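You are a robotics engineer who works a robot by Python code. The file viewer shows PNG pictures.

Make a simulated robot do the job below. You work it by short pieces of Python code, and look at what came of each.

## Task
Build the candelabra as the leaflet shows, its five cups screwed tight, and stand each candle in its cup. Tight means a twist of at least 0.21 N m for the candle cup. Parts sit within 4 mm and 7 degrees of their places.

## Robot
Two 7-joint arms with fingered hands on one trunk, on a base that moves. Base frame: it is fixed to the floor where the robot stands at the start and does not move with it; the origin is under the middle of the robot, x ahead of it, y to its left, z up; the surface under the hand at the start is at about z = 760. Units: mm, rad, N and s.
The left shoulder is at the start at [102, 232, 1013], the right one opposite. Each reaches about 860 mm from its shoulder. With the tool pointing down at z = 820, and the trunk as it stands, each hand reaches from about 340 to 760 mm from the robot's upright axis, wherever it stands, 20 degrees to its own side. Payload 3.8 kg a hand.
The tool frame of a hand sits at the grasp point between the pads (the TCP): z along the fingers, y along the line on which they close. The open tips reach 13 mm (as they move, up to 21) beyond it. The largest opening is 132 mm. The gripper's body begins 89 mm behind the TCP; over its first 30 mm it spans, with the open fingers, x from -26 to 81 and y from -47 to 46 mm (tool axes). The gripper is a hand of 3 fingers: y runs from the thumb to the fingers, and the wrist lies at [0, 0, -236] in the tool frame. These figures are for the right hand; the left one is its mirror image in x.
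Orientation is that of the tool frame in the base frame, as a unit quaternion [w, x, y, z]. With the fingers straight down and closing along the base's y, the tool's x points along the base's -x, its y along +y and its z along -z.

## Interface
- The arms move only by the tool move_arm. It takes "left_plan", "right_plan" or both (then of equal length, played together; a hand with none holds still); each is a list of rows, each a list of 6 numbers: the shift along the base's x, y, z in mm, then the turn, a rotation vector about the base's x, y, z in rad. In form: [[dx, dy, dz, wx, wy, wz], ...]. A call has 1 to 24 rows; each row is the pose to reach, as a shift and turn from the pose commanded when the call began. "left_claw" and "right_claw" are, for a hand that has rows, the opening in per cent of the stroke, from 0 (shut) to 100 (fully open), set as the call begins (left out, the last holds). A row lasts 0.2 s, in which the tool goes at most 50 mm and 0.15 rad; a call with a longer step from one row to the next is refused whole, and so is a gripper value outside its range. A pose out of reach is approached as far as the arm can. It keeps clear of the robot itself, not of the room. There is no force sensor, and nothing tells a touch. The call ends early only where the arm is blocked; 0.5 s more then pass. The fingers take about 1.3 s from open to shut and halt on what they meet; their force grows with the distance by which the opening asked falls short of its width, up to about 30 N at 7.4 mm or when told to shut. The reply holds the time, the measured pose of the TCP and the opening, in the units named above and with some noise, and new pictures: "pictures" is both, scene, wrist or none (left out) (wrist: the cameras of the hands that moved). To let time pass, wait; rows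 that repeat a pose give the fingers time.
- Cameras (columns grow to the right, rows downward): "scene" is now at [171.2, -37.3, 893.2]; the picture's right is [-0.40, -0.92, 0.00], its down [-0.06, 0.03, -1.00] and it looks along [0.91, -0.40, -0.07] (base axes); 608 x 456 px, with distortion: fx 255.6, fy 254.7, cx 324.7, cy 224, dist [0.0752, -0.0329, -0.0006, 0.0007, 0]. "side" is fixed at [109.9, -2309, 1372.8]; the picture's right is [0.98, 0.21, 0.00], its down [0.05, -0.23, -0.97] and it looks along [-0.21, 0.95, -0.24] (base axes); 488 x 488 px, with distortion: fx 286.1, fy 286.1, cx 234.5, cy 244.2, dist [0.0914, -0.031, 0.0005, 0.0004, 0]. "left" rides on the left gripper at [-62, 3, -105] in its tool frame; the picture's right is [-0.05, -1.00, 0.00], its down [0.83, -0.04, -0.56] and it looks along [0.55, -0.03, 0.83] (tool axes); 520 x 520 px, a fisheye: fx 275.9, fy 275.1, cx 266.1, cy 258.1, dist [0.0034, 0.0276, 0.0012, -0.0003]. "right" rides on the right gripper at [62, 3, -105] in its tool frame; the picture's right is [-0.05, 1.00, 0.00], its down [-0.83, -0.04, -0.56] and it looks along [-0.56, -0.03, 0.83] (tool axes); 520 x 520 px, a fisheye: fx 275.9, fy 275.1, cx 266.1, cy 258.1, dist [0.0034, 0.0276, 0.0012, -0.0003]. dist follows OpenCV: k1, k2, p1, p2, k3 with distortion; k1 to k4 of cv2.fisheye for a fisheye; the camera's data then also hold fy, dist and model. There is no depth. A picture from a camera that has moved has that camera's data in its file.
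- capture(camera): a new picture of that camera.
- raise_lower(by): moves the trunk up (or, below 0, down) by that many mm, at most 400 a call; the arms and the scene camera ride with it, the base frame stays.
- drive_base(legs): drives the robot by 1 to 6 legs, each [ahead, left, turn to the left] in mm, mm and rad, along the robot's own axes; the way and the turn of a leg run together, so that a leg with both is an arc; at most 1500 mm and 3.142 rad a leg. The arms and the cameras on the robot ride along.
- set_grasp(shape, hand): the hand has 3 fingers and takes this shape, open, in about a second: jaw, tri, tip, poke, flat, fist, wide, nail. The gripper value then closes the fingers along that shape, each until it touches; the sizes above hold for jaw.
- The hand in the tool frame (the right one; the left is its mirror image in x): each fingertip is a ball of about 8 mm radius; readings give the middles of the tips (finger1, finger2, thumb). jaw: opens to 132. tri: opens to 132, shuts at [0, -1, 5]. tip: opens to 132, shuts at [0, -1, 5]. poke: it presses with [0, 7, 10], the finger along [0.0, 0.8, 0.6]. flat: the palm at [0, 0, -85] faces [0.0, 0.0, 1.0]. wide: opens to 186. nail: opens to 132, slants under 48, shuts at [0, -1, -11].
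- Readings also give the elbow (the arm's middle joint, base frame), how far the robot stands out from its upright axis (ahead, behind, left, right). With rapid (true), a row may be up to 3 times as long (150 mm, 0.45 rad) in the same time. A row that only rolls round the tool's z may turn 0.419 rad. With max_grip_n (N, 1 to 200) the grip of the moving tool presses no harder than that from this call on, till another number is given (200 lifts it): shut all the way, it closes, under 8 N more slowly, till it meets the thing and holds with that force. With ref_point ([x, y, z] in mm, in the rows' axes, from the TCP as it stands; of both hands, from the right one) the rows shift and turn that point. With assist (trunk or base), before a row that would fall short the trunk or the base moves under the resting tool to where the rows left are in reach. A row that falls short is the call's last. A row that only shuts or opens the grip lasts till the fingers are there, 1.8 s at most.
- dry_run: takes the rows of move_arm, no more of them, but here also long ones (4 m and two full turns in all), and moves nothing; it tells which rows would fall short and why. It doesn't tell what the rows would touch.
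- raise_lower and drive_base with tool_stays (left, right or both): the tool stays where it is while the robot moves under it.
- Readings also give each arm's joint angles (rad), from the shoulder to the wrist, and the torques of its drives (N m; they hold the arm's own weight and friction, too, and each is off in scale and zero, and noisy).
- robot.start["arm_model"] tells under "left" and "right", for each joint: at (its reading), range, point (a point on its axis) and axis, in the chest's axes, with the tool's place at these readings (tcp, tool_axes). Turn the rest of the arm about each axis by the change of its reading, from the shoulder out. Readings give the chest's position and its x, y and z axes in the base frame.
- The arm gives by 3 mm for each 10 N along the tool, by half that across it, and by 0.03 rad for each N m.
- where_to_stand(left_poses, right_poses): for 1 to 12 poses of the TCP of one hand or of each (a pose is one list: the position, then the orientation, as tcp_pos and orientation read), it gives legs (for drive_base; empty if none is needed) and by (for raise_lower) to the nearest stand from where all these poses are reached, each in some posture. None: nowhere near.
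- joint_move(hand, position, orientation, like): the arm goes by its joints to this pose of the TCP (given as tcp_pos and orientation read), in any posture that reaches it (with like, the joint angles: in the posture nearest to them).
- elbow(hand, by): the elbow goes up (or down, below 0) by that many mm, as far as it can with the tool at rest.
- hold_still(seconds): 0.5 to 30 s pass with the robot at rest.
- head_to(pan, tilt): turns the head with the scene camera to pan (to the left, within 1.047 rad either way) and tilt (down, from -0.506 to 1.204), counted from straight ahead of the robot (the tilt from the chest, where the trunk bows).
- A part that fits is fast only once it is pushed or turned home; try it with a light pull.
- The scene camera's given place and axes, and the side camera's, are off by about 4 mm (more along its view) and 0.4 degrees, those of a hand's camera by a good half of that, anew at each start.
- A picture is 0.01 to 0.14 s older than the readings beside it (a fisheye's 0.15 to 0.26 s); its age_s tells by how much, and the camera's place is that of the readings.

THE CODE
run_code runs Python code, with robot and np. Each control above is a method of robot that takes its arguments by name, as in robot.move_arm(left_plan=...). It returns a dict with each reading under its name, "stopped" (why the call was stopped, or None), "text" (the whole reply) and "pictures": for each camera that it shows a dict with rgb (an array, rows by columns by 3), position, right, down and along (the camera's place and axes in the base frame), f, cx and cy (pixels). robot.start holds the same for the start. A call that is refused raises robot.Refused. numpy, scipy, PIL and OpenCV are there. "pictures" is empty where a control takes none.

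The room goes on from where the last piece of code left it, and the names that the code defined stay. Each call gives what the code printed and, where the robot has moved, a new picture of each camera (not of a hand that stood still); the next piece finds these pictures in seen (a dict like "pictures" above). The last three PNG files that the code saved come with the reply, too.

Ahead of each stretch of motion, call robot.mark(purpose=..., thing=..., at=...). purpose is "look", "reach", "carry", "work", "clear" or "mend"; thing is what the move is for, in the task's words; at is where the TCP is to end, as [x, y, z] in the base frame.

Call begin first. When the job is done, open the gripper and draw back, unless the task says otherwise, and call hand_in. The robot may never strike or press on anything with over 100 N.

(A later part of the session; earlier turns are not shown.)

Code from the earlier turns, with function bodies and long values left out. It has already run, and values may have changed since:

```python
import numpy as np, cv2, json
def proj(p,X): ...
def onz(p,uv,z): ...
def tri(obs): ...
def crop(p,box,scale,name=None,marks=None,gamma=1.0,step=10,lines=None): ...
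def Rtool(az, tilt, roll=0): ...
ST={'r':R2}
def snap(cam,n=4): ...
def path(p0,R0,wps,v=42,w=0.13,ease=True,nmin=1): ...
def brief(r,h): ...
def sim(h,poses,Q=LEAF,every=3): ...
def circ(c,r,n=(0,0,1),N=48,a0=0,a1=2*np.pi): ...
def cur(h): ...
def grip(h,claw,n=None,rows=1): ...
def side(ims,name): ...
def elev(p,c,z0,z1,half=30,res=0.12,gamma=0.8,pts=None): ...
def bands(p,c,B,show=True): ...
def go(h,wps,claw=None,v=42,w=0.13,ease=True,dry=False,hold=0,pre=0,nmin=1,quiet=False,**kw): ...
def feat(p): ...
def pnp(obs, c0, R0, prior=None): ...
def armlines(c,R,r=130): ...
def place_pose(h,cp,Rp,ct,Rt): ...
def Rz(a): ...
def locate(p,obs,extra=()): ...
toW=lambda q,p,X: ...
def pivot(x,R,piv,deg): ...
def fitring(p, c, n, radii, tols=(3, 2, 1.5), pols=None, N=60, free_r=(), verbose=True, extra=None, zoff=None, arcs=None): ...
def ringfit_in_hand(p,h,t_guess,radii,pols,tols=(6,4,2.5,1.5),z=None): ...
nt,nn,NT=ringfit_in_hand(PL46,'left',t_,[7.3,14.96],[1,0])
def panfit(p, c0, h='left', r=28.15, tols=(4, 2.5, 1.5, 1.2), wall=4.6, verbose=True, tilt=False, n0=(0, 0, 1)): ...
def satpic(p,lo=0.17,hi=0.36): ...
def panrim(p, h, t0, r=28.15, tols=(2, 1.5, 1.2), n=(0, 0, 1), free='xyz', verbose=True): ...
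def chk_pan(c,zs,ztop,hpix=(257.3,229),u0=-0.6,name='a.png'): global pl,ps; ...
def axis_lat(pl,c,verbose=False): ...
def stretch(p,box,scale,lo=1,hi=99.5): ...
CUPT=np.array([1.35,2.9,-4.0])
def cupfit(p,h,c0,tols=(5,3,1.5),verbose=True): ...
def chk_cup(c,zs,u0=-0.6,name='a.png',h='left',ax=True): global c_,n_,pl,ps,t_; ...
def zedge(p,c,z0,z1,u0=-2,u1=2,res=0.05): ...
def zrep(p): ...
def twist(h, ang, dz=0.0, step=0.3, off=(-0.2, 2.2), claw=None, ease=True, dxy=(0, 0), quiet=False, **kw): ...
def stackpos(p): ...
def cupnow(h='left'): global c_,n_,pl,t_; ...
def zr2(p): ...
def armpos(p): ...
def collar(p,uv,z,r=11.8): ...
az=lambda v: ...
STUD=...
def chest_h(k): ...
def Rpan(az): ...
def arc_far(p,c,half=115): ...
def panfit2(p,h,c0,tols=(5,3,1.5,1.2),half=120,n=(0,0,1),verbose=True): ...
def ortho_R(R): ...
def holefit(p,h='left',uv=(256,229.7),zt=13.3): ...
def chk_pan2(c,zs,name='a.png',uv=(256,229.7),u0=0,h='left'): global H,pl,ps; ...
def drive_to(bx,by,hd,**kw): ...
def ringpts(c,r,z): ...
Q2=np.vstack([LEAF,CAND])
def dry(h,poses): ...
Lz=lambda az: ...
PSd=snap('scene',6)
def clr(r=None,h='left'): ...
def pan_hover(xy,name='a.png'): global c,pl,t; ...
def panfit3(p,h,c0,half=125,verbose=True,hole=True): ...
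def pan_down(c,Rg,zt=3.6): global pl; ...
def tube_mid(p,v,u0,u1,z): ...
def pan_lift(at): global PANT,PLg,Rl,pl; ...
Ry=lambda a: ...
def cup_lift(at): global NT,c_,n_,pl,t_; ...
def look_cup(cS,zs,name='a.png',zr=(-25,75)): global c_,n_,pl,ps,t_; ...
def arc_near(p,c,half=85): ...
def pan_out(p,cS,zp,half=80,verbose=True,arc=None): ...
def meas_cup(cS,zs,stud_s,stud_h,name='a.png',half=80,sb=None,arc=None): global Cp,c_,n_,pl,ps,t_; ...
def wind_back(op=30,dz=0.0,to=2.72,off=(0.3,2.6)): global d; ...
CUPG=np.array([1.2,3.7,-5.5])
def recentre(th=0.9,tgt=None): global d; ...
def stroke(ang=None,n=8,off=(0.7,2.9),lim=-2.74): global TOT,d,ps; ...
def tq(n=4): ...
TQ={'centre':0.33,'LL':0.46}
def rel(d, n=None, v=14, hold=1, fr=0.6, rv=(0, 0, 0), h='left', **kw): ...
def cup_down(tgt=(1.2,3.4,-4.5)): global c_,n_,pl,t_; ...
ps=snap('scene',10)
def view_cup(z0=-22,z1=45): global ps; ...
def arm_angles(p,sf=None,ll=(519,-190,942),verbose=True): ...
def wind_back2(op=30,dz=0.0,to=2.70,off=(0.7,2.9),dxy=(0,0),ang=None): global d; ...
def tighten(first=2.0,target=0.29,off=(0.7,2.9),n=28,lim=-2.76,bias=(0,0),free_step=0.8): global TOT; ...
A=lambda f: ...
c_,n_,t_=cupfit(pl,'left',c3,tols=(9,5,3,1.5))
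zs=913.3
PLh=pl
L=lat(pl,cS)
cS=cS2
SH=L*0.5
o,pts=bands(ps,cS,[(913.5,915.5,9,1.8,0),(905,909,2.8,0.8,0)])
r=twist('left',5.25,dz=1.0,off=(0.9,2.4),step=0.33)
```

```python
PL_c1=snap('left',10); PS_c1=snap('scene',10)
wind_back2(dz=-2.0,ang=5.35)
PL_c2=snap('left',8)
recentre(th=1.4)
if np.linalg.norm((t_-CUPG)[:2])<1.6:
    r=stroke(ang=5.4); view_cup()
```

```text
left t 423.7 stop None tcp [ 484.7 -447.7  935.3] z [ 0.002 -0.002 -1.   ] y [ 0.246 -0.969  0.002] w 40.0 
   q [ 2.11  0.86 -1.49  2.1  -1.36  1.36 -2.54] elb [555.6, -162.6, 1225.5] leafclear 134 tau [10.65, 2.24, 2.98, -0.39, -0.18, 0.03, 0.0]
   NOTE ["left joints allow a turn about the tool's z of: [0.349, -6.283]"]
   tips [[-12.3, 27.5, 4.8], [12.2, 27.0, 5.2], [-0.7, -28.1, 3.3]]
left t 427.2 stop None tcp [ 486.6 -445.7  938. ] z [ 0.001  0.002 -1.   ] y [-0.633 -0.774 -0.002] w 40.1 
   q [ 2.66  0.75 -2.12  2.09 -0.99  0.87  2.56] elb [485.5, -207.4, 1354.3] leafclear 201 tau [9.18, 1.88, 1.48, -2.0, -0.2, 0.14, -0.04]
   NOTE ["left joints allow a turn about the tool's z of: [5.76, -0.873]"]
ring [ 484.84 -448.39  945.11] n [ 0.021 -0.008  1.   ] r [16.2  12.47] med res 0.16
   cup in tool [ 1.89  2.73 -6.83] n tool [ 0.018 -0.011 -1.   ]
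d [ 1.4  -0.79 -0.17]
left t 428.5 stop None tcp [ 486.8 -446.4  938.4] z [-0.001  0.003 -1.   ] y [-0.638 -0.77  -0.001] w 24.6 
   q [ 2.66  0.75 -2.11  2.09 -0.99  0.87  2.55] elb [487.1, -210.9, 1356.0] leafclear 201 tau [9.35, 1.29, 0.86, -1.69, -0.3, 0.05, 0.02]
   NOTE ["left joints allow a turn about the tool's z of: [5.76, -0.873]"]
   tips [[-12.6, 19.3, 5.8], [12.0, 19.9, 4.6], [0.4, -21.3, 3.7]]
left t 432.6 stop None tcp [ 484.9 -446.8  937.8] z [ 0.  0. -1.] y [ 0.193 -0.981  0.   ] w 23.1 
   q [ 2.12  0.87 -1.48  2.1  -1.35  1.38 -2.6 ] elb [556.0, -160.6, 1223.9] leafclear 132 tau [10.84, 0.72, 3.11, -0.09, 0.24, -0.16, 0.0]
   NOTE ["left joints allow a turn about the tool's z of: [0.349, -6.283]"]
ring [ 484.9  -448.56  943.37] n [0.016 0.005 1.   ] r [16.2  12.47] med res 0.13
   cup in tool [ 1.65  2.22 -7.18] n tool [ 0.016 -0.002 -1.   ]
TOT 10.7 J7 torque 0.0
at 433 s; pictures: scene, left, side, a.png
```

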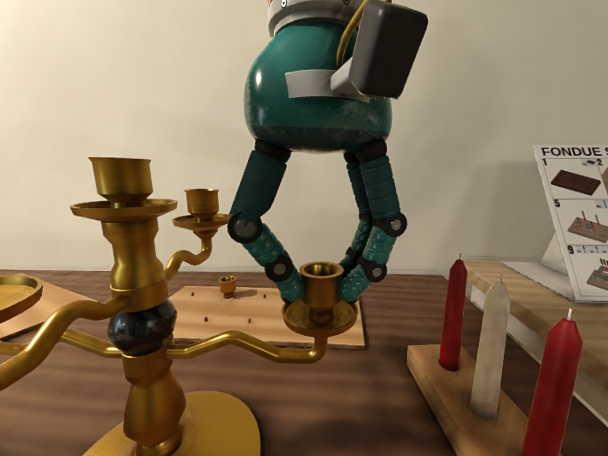

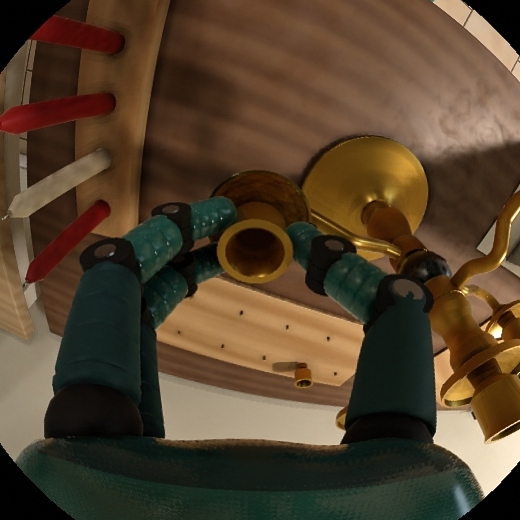

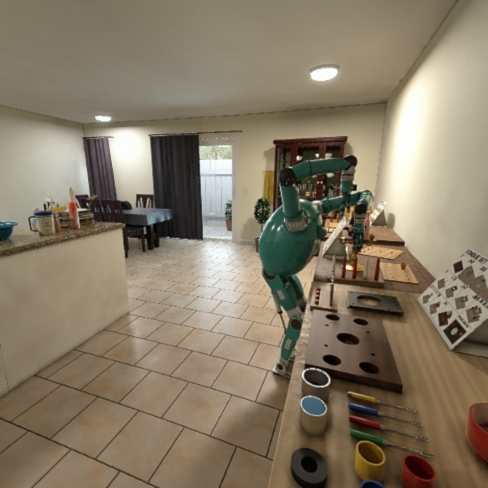

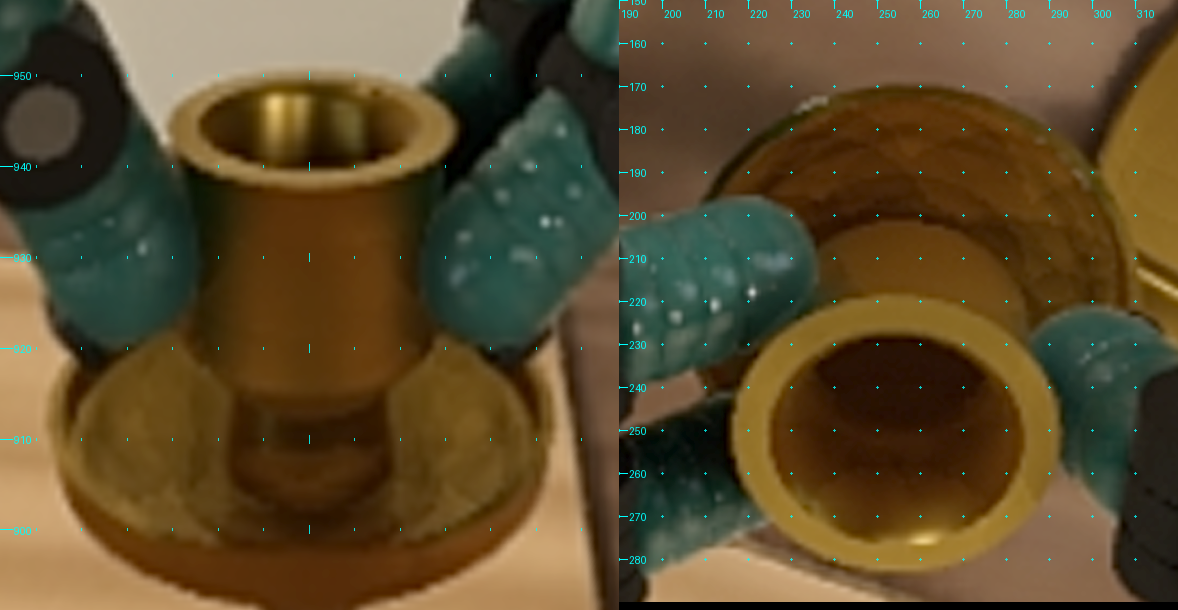

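```python
wind_back2(dz=-0.7,ang=5.4)
recentre(th=1.4)
if np.linalg.norm((t_-CUPG)[:2])<1.6:
    r=stroke(ang=5.45); view_cup()
```

```text
left t 433.7 stop None tcp [ 484.7 -446.8  937.7] z [-0.002  0.002 -1.   ] y [ 0.195 -0.981 -0.002] w 38.9 
   q [ 2.12  0.87 -1.48  2.1  -1.35  1.38 -2.6 ] elb [556.0, -160.6, 1223.9] leafclear 132 tau [10.57, 1.61, 2.91, -0.49, -0.18, 0.03, 0.0]
   NOTE ["left joints allow a turn about the tool's z of: [0.349, -6.283]"]
   tips [[-12.1, 27.5, 5.7], [12.3, 28.4, 4.7], [0.4, -28.5, 3.2]]
left t 437.2 stop None tcp [ 486.9 -447.5  937.5] z [ 0.003  0.001 -1.   ] y [-0.633 -0.774 -0.003] w 39.1 
   q [ 2.66  0.75 -2.1   2.09 -1.    0.87  2.57] elb [489.3, -205.7, 1354.1] leafclear 200 tau [9.75, 1.73, 1.18, -1.69, -0.1, -0.01, 0.0]
   NOTE ["left joints allow a turn about the tool's z of: [5.76, -0.873]"]
ring [ 484.59 -448.71  943.04] n [ 0.028 -0.016  0.999] r [16.2  12.47] med res 0.18
   cup in tool [-0.38  2.7  -6.36] n tool [ 0.033 -0.008 -0.999]
d [-0.34  0.66 -0.64]
ring [ 484.4  -447.25  944.77] n [ 0.02  -0.011  1.   ] r [16.2  12.47] med res 0.13
   cup in tool [ 1.42  2.92 -5.97] n tool [ 0.024 -0.006 -1.   ]
left t 439.3 stop None tcp [ 486.4 -445.8  939.7] z [ 0.002 -0.001 -1.   ] y [-0.636 -0.771 -0.001] w 23.5 
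   q [ 2.66  0.76 -2.1   2.1  -1.    0.88  2.57] elb [485.6, -204.7, 1353.1] leafclear 200 tau [9.16, 1.45, 1.11, -1.83, -0.21, 0.11, -0.01]
   NOTE ["left joints allow a turn about the tool's z of: [5.76, -0.873]"]
   tips [[-11.0, 20.5, 5.1], [11.5, 20.2, 5.4], [-0.6, -20.1, 4.7]]
left t 443.4 stop None tcp [ 484.1 -445.2  938.1] z [ 0.006  0.    -1.   ] y [ 0.144 -0.99   0.   ] w 22.2 
   q [ 2.13  0.87 -1.48  2.11 -1.35  1.38 -2.64] elb [558.5, -159.8, 1227.6] leafclear 133 tau [9.95, 2.05, 3.04, 0.12, -0.08, -0.09, -0.07]
   NOTE ["left joints allow a turn about the tool's z of: [0.349, -6.283]"]
ring [ 484.8  -449.32  942.84] n [ 0.014 -0.     1.   ] r [16.2  12.47] med res 0.09
   cup in tool [ 1.31  4.05 -5.41] n tool [ 0.019  0.003 -1.   ]
TOT 16.1 J7 torque -0.07
at 443 s; pictures: scene, side, a.png
```

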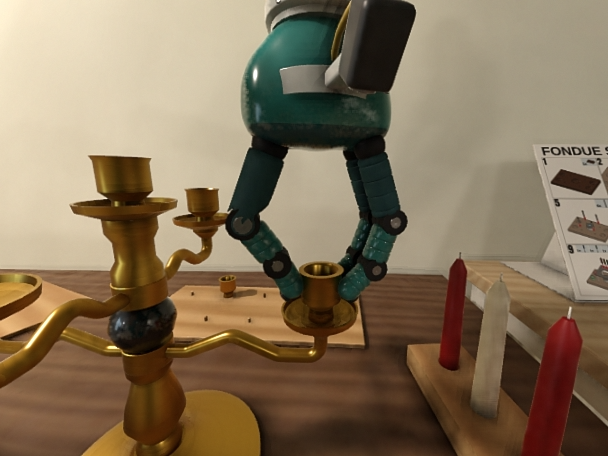

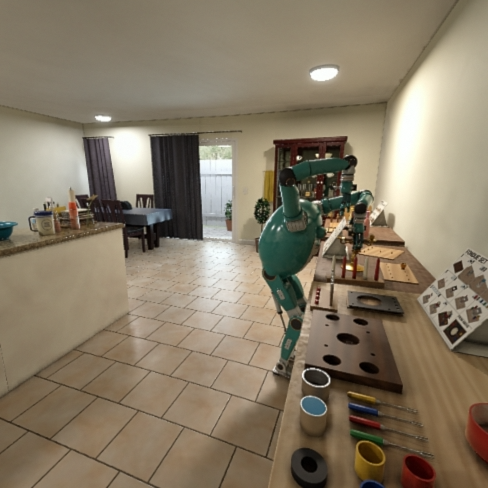

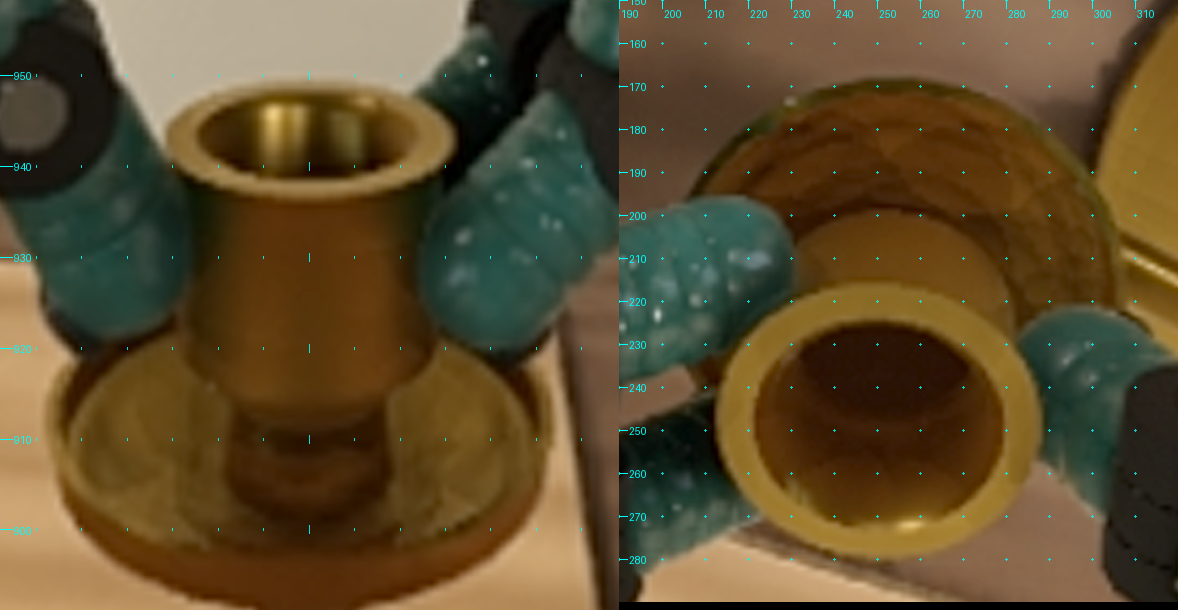

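```python
wind_back2(dz=0.3,ang=5.45)
recentre(th=1.5)
if np.linalg.norm((t_-CUPG)[:2])<1.6:
    ok=tighten(first=2.8,target=0.30); print(ok); d=cupnow(); view_cup()
```

```text
left t 444.5 stop None tcp [ 484.1 -445.1  938.3] z [ 0.004 -0.002 -1.   ] y [ 0.144 -0.99   0.002] w 37.9 
   q [ 2.12  0.87 -1.48  2.11 -1.35  1.37 -2.65] elb [555.2, -159.4, 1227.4] leafclear 133 tau [10.65, 1.26, 2.99, -0.51, -0.19, 0.01, 0.0]
   NOTE ["left joints allow a turn about the tool's z of: [0.349, -6.283]"]
   tips [[-11.6, 28.2, 4.6], [12.1, 27.8, 5.7], [0.1, -28.1, 4.0]]
left t 448.0 stop None tcp [ 485.4 -444.9  937.8] z [ 0.002 -0.001 -1.   ] y [-0.631 -0.775 -0.001] w 38.1 
   q [ 2.64  0.77 -2.09  2.1  -1.02  0.88  2.59] elb [491.5, -204.3, 1348.9] leafclear 199 tau [10.01, 1.19, 1.13, -1.46, -0.23, 0.0, -0.01]
   NOTE ["left joints allow a turn about the tool's z of: [5.76, -0.873]"]
ring [ 484.51 -449.5   943.46] n [ 0.021 -0.003  1.   ] r [16.2  12.47] med res 0.16
   cup in tool [ 2.44  3.71 -6.  ] n tool [ 0.02  -0.011 -1.   ]
d [ 1.21 -1.91 -1.  ]
left t 449.4 stop None tcp [ 485.2 -445.1  937.3] z [ 0.003  0.001 -1.   ] y [-0.636 -0.771 -0.003] w 20.9 
   q [ 2.64  0.76 -2.09  2.1  -1.03  0.88  2.58] elb [491.5, -204.3, 1348.9] leafclear 198 tau [9.45, 2.24, 1.19, -1.66, -0.25, 0.3, -0.04]
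   NOTE ["left joints allow a turn about the tool's z of: [5.76, -0.873]"]
   tips [[-11.8, 16.9, 5.5], [11.7, 18.7, 5.7], [0.3, -17.6, 3.9]]
TOT 18.9 J7 -0.05 tau [12.41, 1.49, 4.1, -1.97, -0.37, -0.71, -0.13] w 20.0
TOT 19.7 J7 -0.81 tau [12.09, 1.88, 3.61, -1.16, -0.53, -0.04, -0.16] w 19.9
TOT 20.5 J7 -1.55 tau [10.89, 1.24, 3.57, -0.97, -0.67, -0.01, -0.41] w 20.0
True
ring [ 486.49 -446.88  941.81] n [0.012 0.019 1.   ] r [16.2  12.47] med res 0.17
   cup in tool [ 2.25  3.38 -6.29] n tool [ 0.024  0.009 -1.   ]
at 454 s; pictures: scene, left, side, a.png
```

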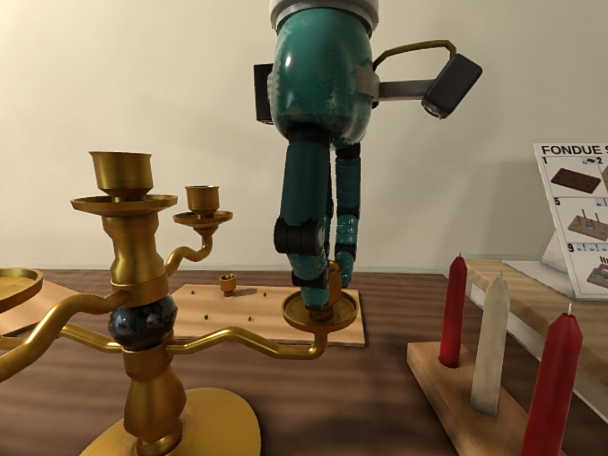

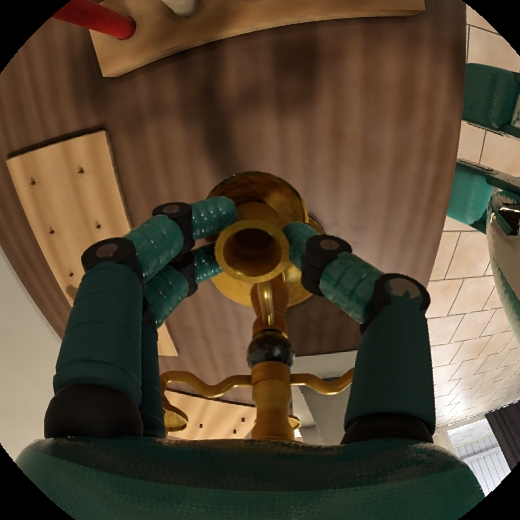

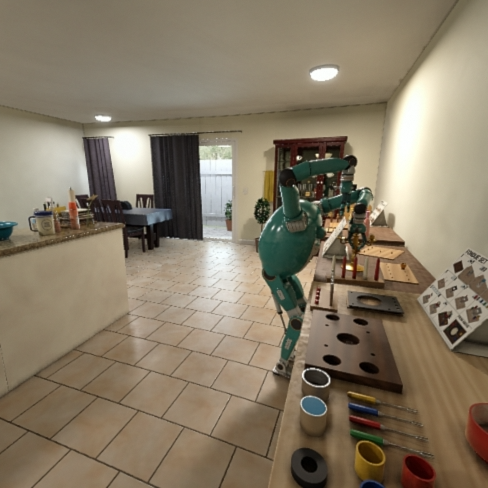

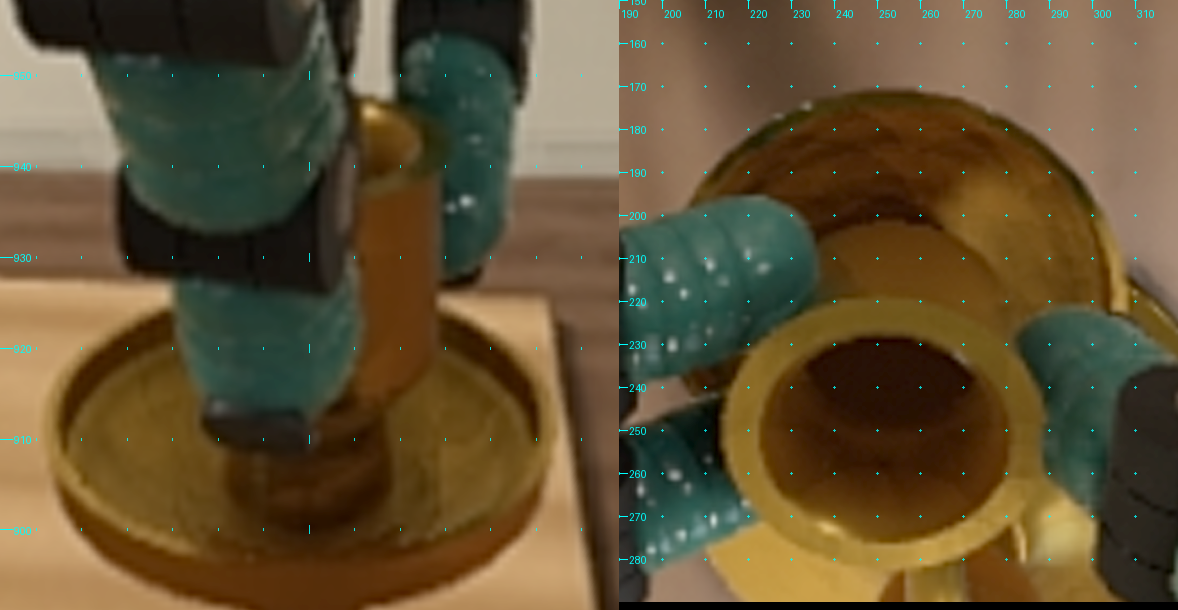

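```python
TQ['LR']=0.41
robot.mark(purpose='clear',thing='candle cup',at=[486.,-446.,974.])
r=grip('left',33)
r=rel([0,0,36],v=16,hold=0,left_claw=35)
PL_c3=snap('left',8); PS_c3=snap('scene',10)
for k in ('PSc','PSd'):
    p=globals()[k]; print(k,p['position'].round(),p['st']['robot x, y, heading'],p['st']['head pan, tilt'],p['st']['chest position'])
side([crop(PS_c3,(400,240,608,456),3,step=20),crop(PL_c1,(0,0,200,280),2.4,step=20,gamma=0.7)],'a.png')
side([crop(PL_c2,(0,100,280,420),2.4,step=20,gamma=0.7),crop(PLh,(0,100,280,420),2.4,step=20,gamma=0.7)],'b.png')
```

```text
left t 455.6 stop None tcp [ 481.6 -446.3  937.8] z [ 0.003 -0.    -1.   ] y [ 0.943 -0.332  0.003] w 43.5 
   q [ 2.2   0.87 -1.56  2.11 -1.32  1.31 -1.57] elb [551.5, -164.2, 1244.1] leafclear 140 tau [10.38, 2.03, 2.77, -0.66, -0.19, 0.02, -0.02]
   NOTE ["left joints allow a turn about the tool's z of: [1.396, -5.236]"]
   tips [[-12.2, 28.7, 5.2], [12.0, 29.3, 5.8], [0.0, -31.2, 4.3]]
left t 456.7 stop None tcp [ 482.6 -448.8  975.2] z [ 0.003 -0.    -1.   ] y [ 0.943 -0.332  0.003] w 45.4 
   q [ 2.25  0.89 -1.5   2.08 -1.23  1.38 -1.6 ] elb [543.7, -163.3, 1255.6] leafclear 148 tau [10.77, 1.14, 2.89, -1.28, -0.09, 0.12, -0.05]
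   NOTE ["left joints allow a turn about the tool's z of: [1.396, -5.061]"]
PSc [ 302. -178. 1009.] [165.8, -42.0, -0.549] [-0.419, 0.25] [188.2, -55.0, 1122.4]
PSd [ 288. -479. 1009.] [117.4, -388.6, -0.253] [-0.419, 0.25] [142.6, -394.3, 1122.7]
at 457 s; pictures: scene, left, side, a.png, b.png
```

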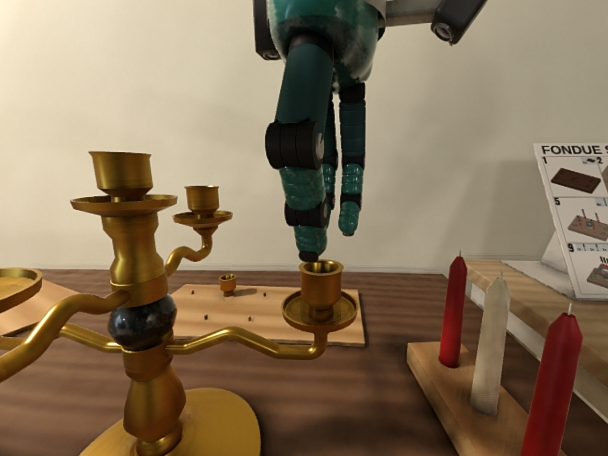

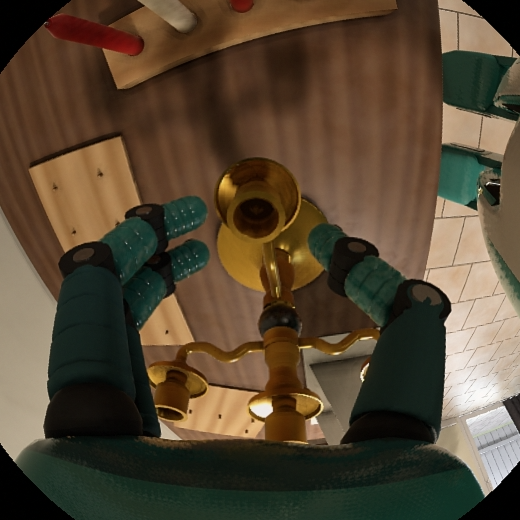

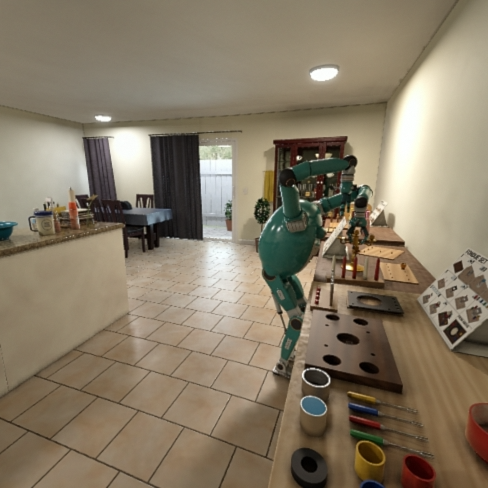

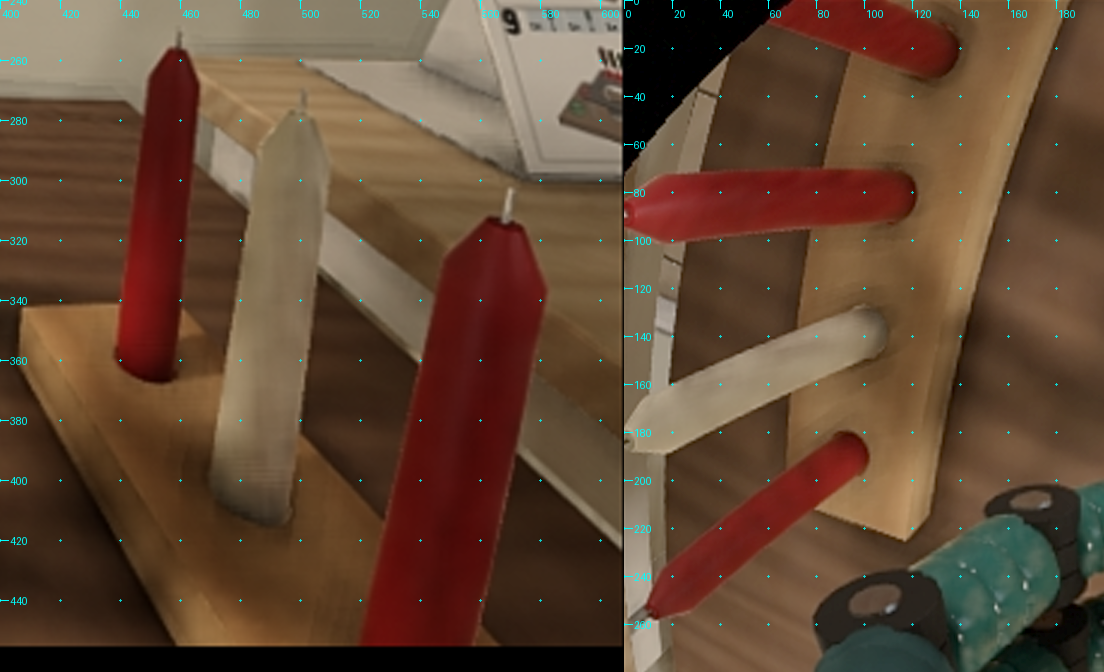

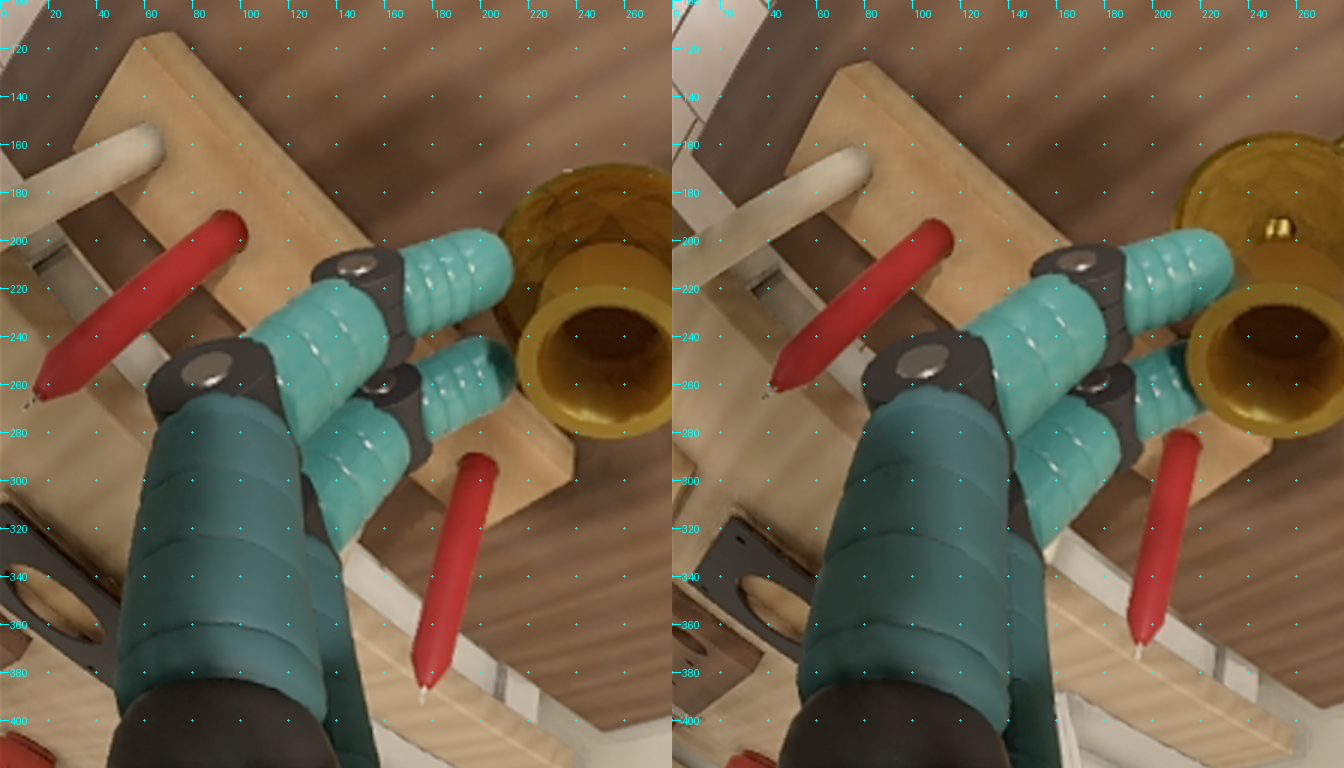

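```python
T5,e=tri([(PS_c3,(459.5,256)),(PL_c1,(10.5,255.5)),(PL_c2,(177,385)),(PLh,(194.5,368))]); print(T5,e)
T4,e=tri([(PS_c3,(500.5,277.5)),(PL_c1,(2,183))]); print(T4,e)
T3,e=tri([(PS_c3,(568.5,314)),(PL_c1,(1,89))]); print(T3,e)
B5,e=tri([(PS_c3,(448.5,361)),(PL_c1,(92.5,189)),(PL_c2,(199,295))]); print(B5,e)
B4,e=tri([(PS_c3,(483.5,406)),(PL_c1,(100,138.5))]); print(B4,e)
zt=np.mean([T5[2],T4[2],T3[2]])
print('2',onz(PL_c2,(15.5,265),zt),onz(PLh,(41.5,262.5),zt),onz(PL_c2,(93.5,197.5),785),onz(PLh,(107.5,199.5),785))
print('1',onz(PL_c2,(58,161),785),onz(PLh,(73.5,170),785))
side([crop(PSd,(200,220,608,456),2.4,step=20,marks=[T5,T4,T3])],'a.png')
side([elev(PS_c3,T5,770,940,half=25,res=0.2),elev(PS_c3,T4,770,940,half=25,res=0.2),elev(PS_c3,T3,770,940,half=25,res=0.2)],'b.png')
```

```text
[ 568.338 -611.622  915.949] [array([4.3, 0.9]), array([ 9.1, 12. ]), array([-5.3, -0.5]), array([-2.5, -1.5])]
[ 493.766 -594.669  926.397] [array([ 4.1, -1.9]), array([5.3, 1. ])]
[ 442.118 -594.612  924.518] [array([ 3.3, -1.4]), array([3.3, 1.1])]
[ 564.248 -609.055  788.358] [array([4.4, 0.6]), array([5.9, 7.5]), array([-5. , -1.6])]
[ 497.213 -599.619  799.775] [array([ 4.9, -0.7]), array([3.8, 1.5])]
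2 [ 399.483 -603.38   922.288] [ 398.09  -605.447  922.288] [ 396.855 -613.345  785.   ] [ 394.417 -612.217  785.   ]
1 [ 336.037 -615.247  785.   ] [ 335.931 -613.602  785.   ]
at 457 s; pictures: a.png, b.png
```

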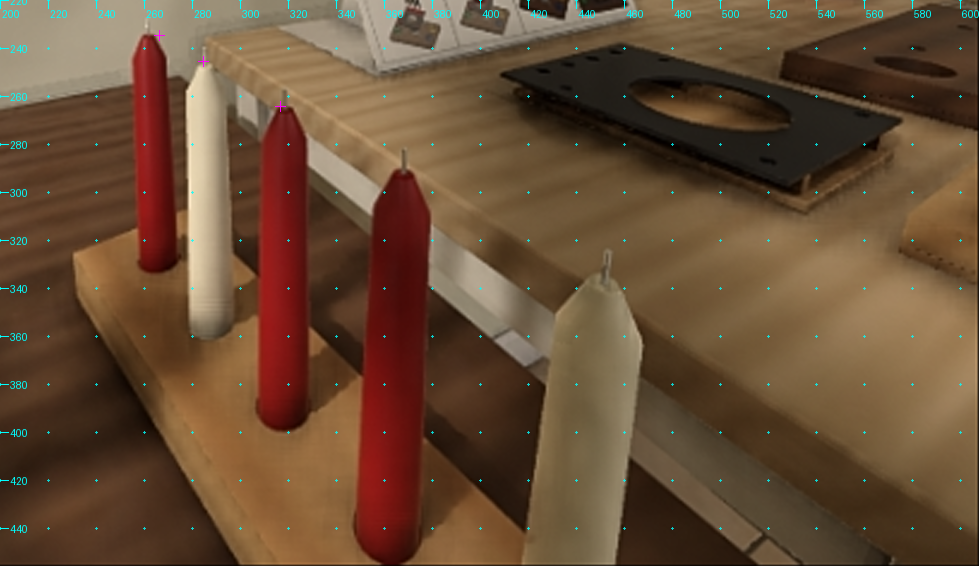

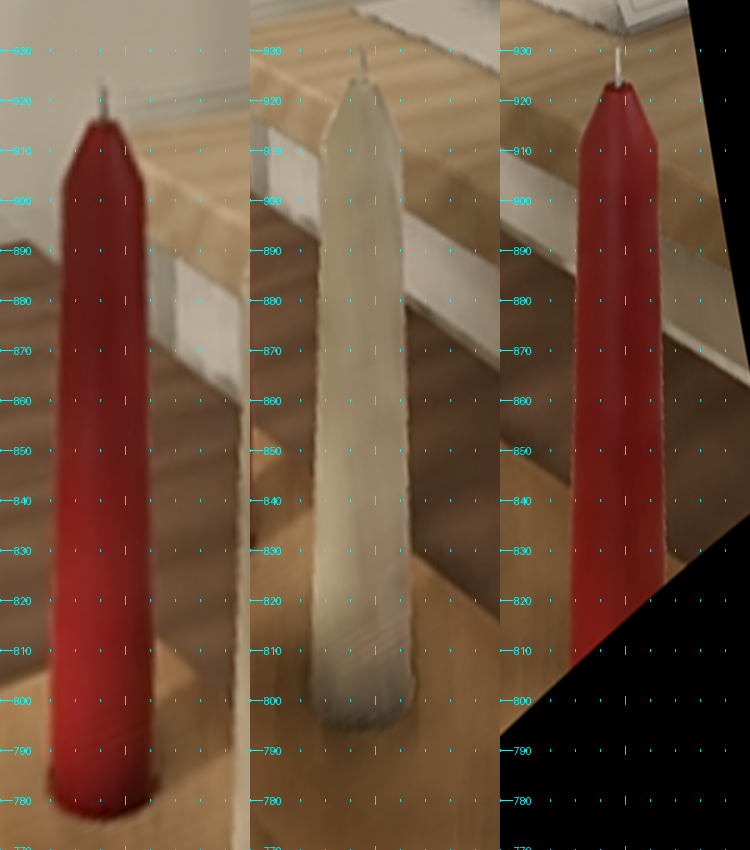

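```python
x,R=cur('left'); az0=np.degrees(np.arctan2(R[1,0],R[0,0])); az0=az0-360 if az0>0 else az0; print(az0)
c2=np.array([801.,-291.,802.6]); Rg=Rtool(-160,0,180); pg=c2-Rg@CUPT
A=lambda f:Rtool(az0+(-160-az0)*f,0,180)
wps=[(np.array([595,-455,982.]),A(0.26)),(np.array([710,-400,955.]),A(0.55)),(np.array([785,-315,890.]),A(0.85)),(pg+[0,0,44],Rg)]
P_=path(x,R,wps,w=0.14); sim('left',P_,Q=Q2,every=3)
robot.mark(purpose='reach',thing='candle cup',at=[float(v) for v in pg])
r=go('left',wps,w=0.14,hold=2)
pl=snap('left',6)
c_,n_,t_=cupfit(pl,'left',c2,tols=(9,5,3,1.5))
u,v=proj(pl,c_); crop(pl,(u-80,v-60,u+80,v+80),4,'a.png',gamma=0.7,lines=[circ(c_,12.47,n_),circ(c_,16.2,n_)]); clr()
```

```text
-289.29248338450464
0 [ 496. -451.  977.] [ 2.25  0.89 -1.51  2.04 -1.22  1.39 -1.57] elb [ 545. -160. 1258.] clr 80 err 0.0 0.0
3 [ 573. -455.  982.] [ 2.24  0.89 -1.57  1.79 -1.21  1.42 -1.43] elb [ 546. -159. 1253.] clr 98 err 0.0 0.0
6 [ 648. -440.  975.] [ 2.21  0.89 -1.63  1.55 -1.2   1.43 -1.28] elb [ 550. -159. 1243.] clr 92 err 0.0 0.0
9 [ 714. -397.  953.] [ 2.16  0.92 -1.69  1.37 -1.2   1.41 -1.11] elb [ 555. -147. 1227.] clr 90 err 0.0 0.0
12 [ 763. -344.  918.] [ 2.08  0.95 -1.75  1.22 -1.2   1.36 -0.91] elb [ 558. -131. 1206.] clr 103 err 0.0 0.0
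15 [ 794. -304.  871.] [ 1.99  0.94 -1.8   1.09 -1.19  1.29 -0.67] elb [ 563. -128. 1179.] clr 97 err 0.0 0.0
17 [ 803. -293.  843.] [ 1.94  0.91 -1.82  1.02 -1.18  1.25 -0.53] elb [ 566. -131. 1162.] clr 88 err 0.0 0.0
left t 460.7 stop None tcp [ 804.9 -291.7  840.8] z [ 0.005 -0.003 -1.   ] y [-0.347  0.938 -0.005] w 45.4 
   q [ 1.92  0.9  -1.82  1.   -1.18  1.23 -0.54] elb [563.2, -133.0, 1162.1] leafclear 90 tau [14.58, 2.93, 1.86, -1.03, -0.29, -0.07, -0.03]
   NOTE ["left joints allow a turn about the tool's z of: [2.443, -3.665]"]
ring [ 800.82 -290.64  802.25] n [-0.004 -0.016  1.   ] r [16.2  12.47] med res 0.11
   cup in tool [ 4.27  2.61 38.59] n tool [ 0.005 -0.016 -1.   ]
clear of candelabra 145 leaflet 90
at 461 s; pictures: scene, left, side, a.png
```

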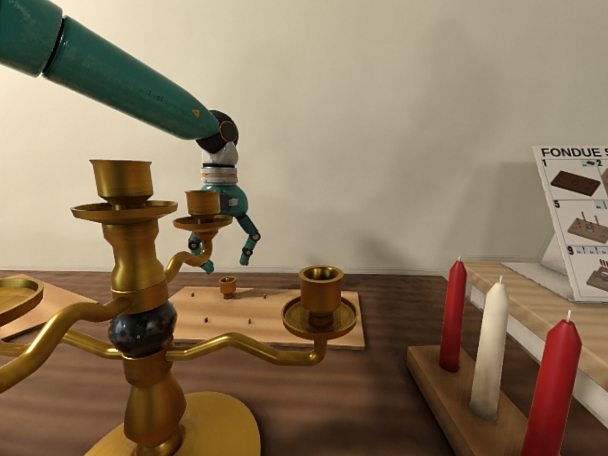

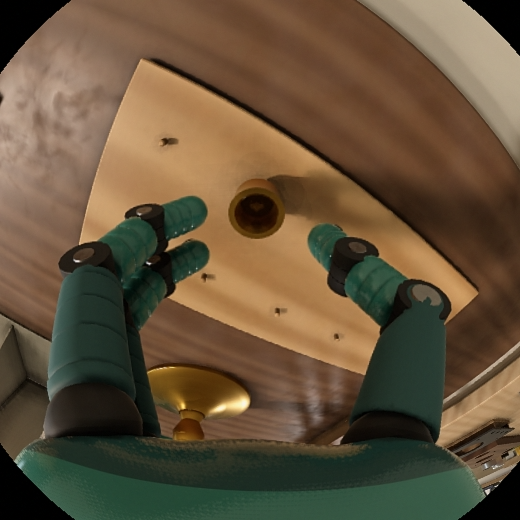

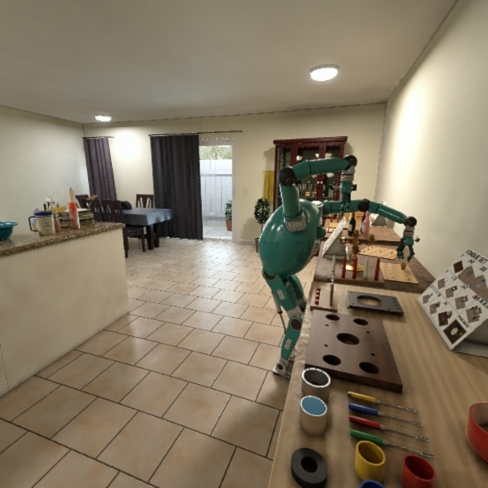

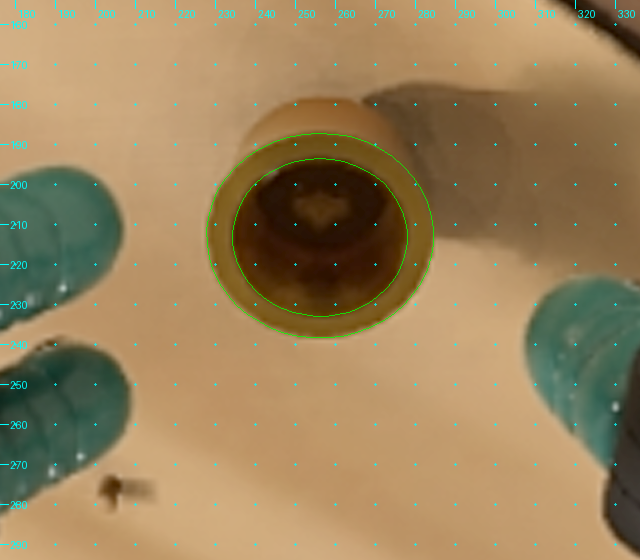

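```python
cup_down()
if np.linalg.norm((t_-CUPG)[:2])<1.7 and -8<t_[2]<-3:
    cup_lift(STUD['SN']+[0,0,35])
```

```text
left t 462.0 stop None tcp [ 801.5 -294.6  800.3] z [ 0.007 -0.003 -1.   ] y [-0.344  0.939 -0.005] w 45.4 
   q [ 1.85  0.86 -1.82  0.98 -1.2   1.17 -0.53] elb [566.6, -139.1, 1143.2] leafclear 77 tau [14.37, 3.22, 1.72, -1.45, -0.26, -0.07, -0.02]
   NOTE ["left joints allow a turn about the tool's z of: [2.443, -3.665]"]
ring [ 800.47 -291.82  803.65] n [-0.014 -0.012  1.   ] r [16.2  12.47] med res 0.19
   cup in tool [-0.35  2.86 -5.46] n tool [ 0.013 -0.009 -1.   ]
clear of candelabra 118 leaflet 77
at 462 s; pictures: scene, left, side, a.png
```

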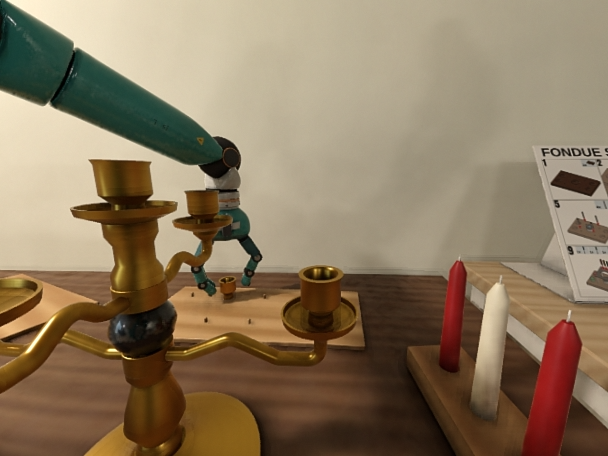

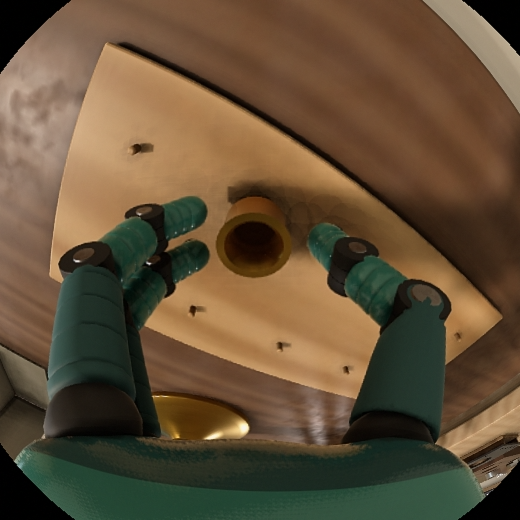

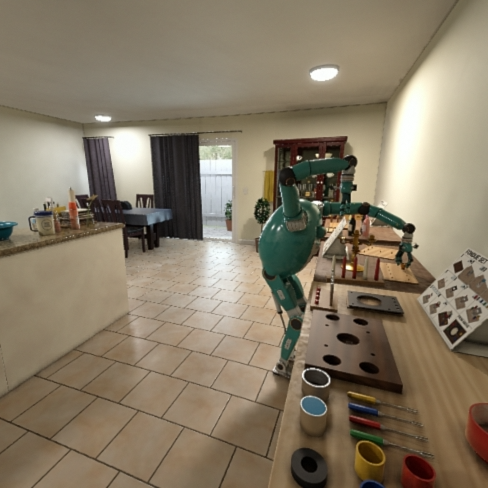

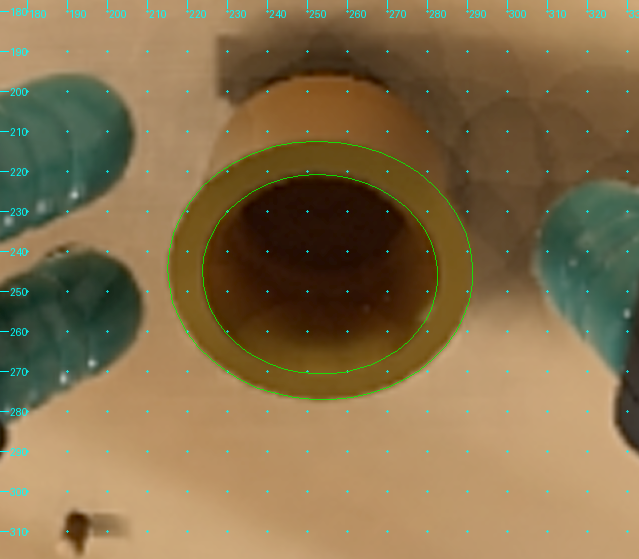

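```python
cup_lift(STUD['SN']+[0,0,35])
x,R=cur('left')
wps=[(x+[-6,2,50],Rtool(-150,0,180)),(np.array([775,-275,970.]),Rtool(-120,0,180)),(np.array([735,-262,1060.]),Rtool(-92,0,180))]
if abs(t_[0]-1)<2.5 and abs(NT[0]-0.015)<0.05:
    r=go('left',wps,w=0.135); clr()
```

```text
left t 463.6 stop None tcp [ 800.9 -294.7  799.3] z [ 0.006 -0.001 -1.   ] y [-0.344  0.939 -0.003] w 22.6 
   q [ 1.85  0.86 -1.82  0.98 -1.2   1.17 -0.53] elb [566.8, -138.8, 1140.2] leafclear 77 tau [15.19, 3.02, 1.93, -1.46, -0.15, -0.05, 0.0]
   NOTE ["left joints allow a turn about the tool's z of: [2.443, -3.665]"]
   tips [[-11.4, 19.1, 4.7], [11.8, 15.7, 4.7], [0.6, -20.7, 3.0]]
left t 464.6 stop None tcp [ 801.4 -293.1  820.5] z [ 0.007 -0.003 -1.   ] y [-0.344  0.939 -0.005] w 21.3 
   q [ 1.89  0.89 -1.81  1.01 -1.19  1.2  -0.52] elb [565.8, -133.2, 1155.1] leafclear 83 tau [15.33, 3.39, 2.11, -1.38, -0.16, 0.1, -0.05]
   NOTE ["left joints allow a turn about the tool's z of: [2.443, -3.665]"]
ring [ 802.64 -291.75  825.8 ] n [-0.008 -0.006  1.   ] r [16.2  12.47] med res 0.12
   cup in tool [-0.7   1.79 -5.94] n tool [ 0.004 -0.006 -1.   ]
left t 467.0 stop None tcp [ 732.4 -260.3 1061.6] z [-0.003 -0.006 -1.   ] y [-1.     0.031  0.003] w 21.2 
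   q [ 2.4   1.2  -1.9   1.36 -1.05  1.54  0.77] elb [507.9, -64.5, 1291.8] leafclear 164 tau [11.46, -1.59, 2.73, -2.1, -0.1, 0.14, -0.04]
   NOTE ["left joints allow a turn about the tool's z of: [3.84, -2.443]"]
clear of candelabra 200 leaflet 164
at 467 s; pictures: scene, left, side, a.png
```

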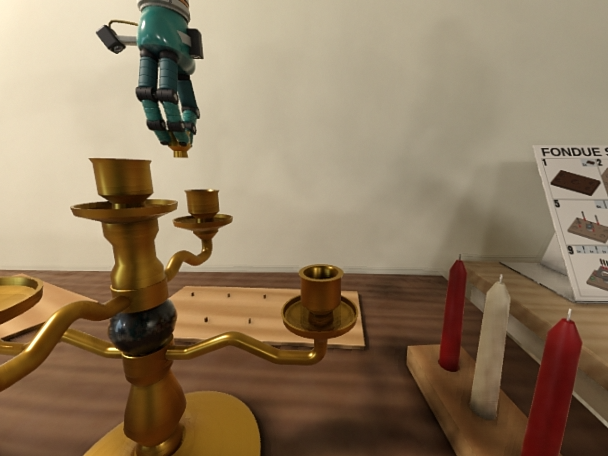

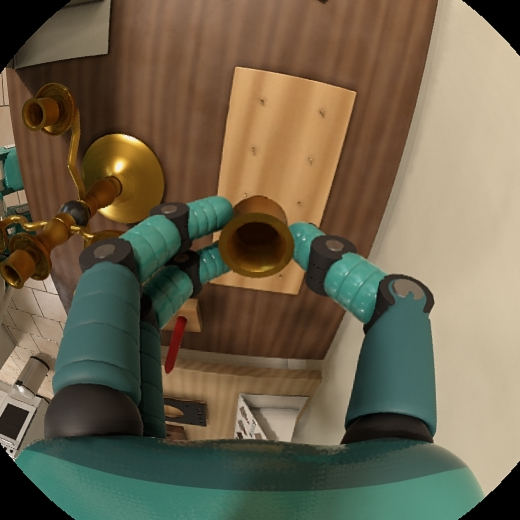

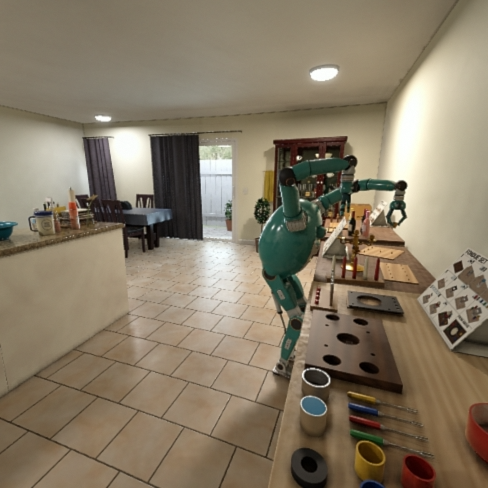

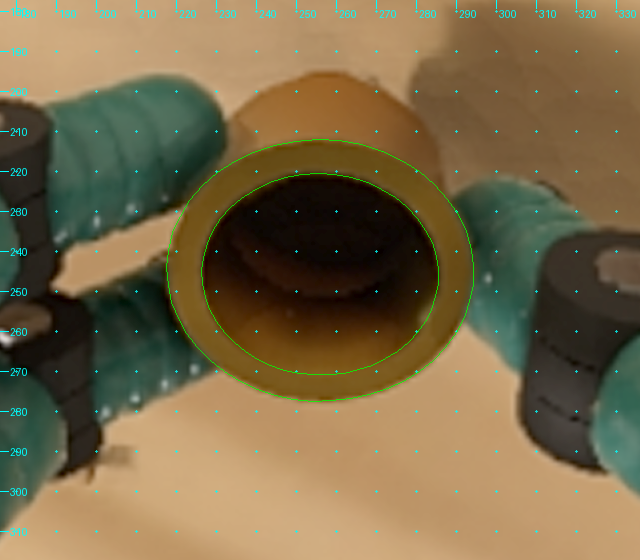

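```python
sh=np.array([103,50,0.])
def T(p,az): return (np.array(p,float)+sh,Rtool(az,0,180))
print('SN'); dry('left',[T((500,-310,1065),-60),T((411,-301,1016),-35),T((411,-301,985),-35),T((411,-301,985),-150),T((411,-301,985),-260),T((411,-301,985),-335)])
print('c5'); dry('left',[T((576,-607,1000),-90),T((576,-607,870),-90),T((576,-607,1000),-90),T((336,-614,1000),-90),T((336,-614,870),-90)])
print('cups'); dry('left',[T((519,-189,1060),-90),T((519,-189,1020),-90),T((590,-333,1130),-90),T((590,-333,1070),-90),T((501,-318,1170),-90),T((501,-318,1100),-90),T((411,-301,1140),-90),T((411,-301,1070),-90),T((485,-447,1020),-90)])
print(robot.start['arm_model']['left'])
```

```text
SN
every row is in reach

c5
every row is in reach

cups
every row is in reach

{'at': [2.43683, 0.70878, -1.21196, 1.32837, -1.272, 1.86279, -0.34296], 'range': [[-1.15192, 2.96706], [-0.40143, 2.56563], [-2.56563, 2.56563], [0.03491, 2.51327], [-2.86234, 2.86234], [-2.00713, 2.00713], [-3.00197, 3.00197]], 'point': [[20.0, 173.9, 0.0], [33.2, 232.3, 34.3], [90.7, 249.0, 110.3], [224.1, 259.4, 294.4], [252.5, 185.4, 354.9], [276.2, 2.8, 439.1], [305.7, 2.8, 392.7]], 'axis': [[0.0, -0.9553, -0.2955], [-0.7618, -0.1915, 0.6189], [-0.5945, -0.1732, -0.7853], [0.8037, -0.1601, -0.5731], [-0.117, 0.9018, -0.4159], [0.7941, 0.3364, 0.5061], [-0.5374, 0.0, 0.8433]], 'slides': [False, False, False, False, False, False, False], 'tcp': [403.2, 2.9, 239.8], 'tool_axes': [[-0.8433, -0.0002, -0.5374], [-0.0002, 1.0, -0.0001], [0.5374, 0.0, -0.8433]]}
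at 467 s; pictures: scene, side
```

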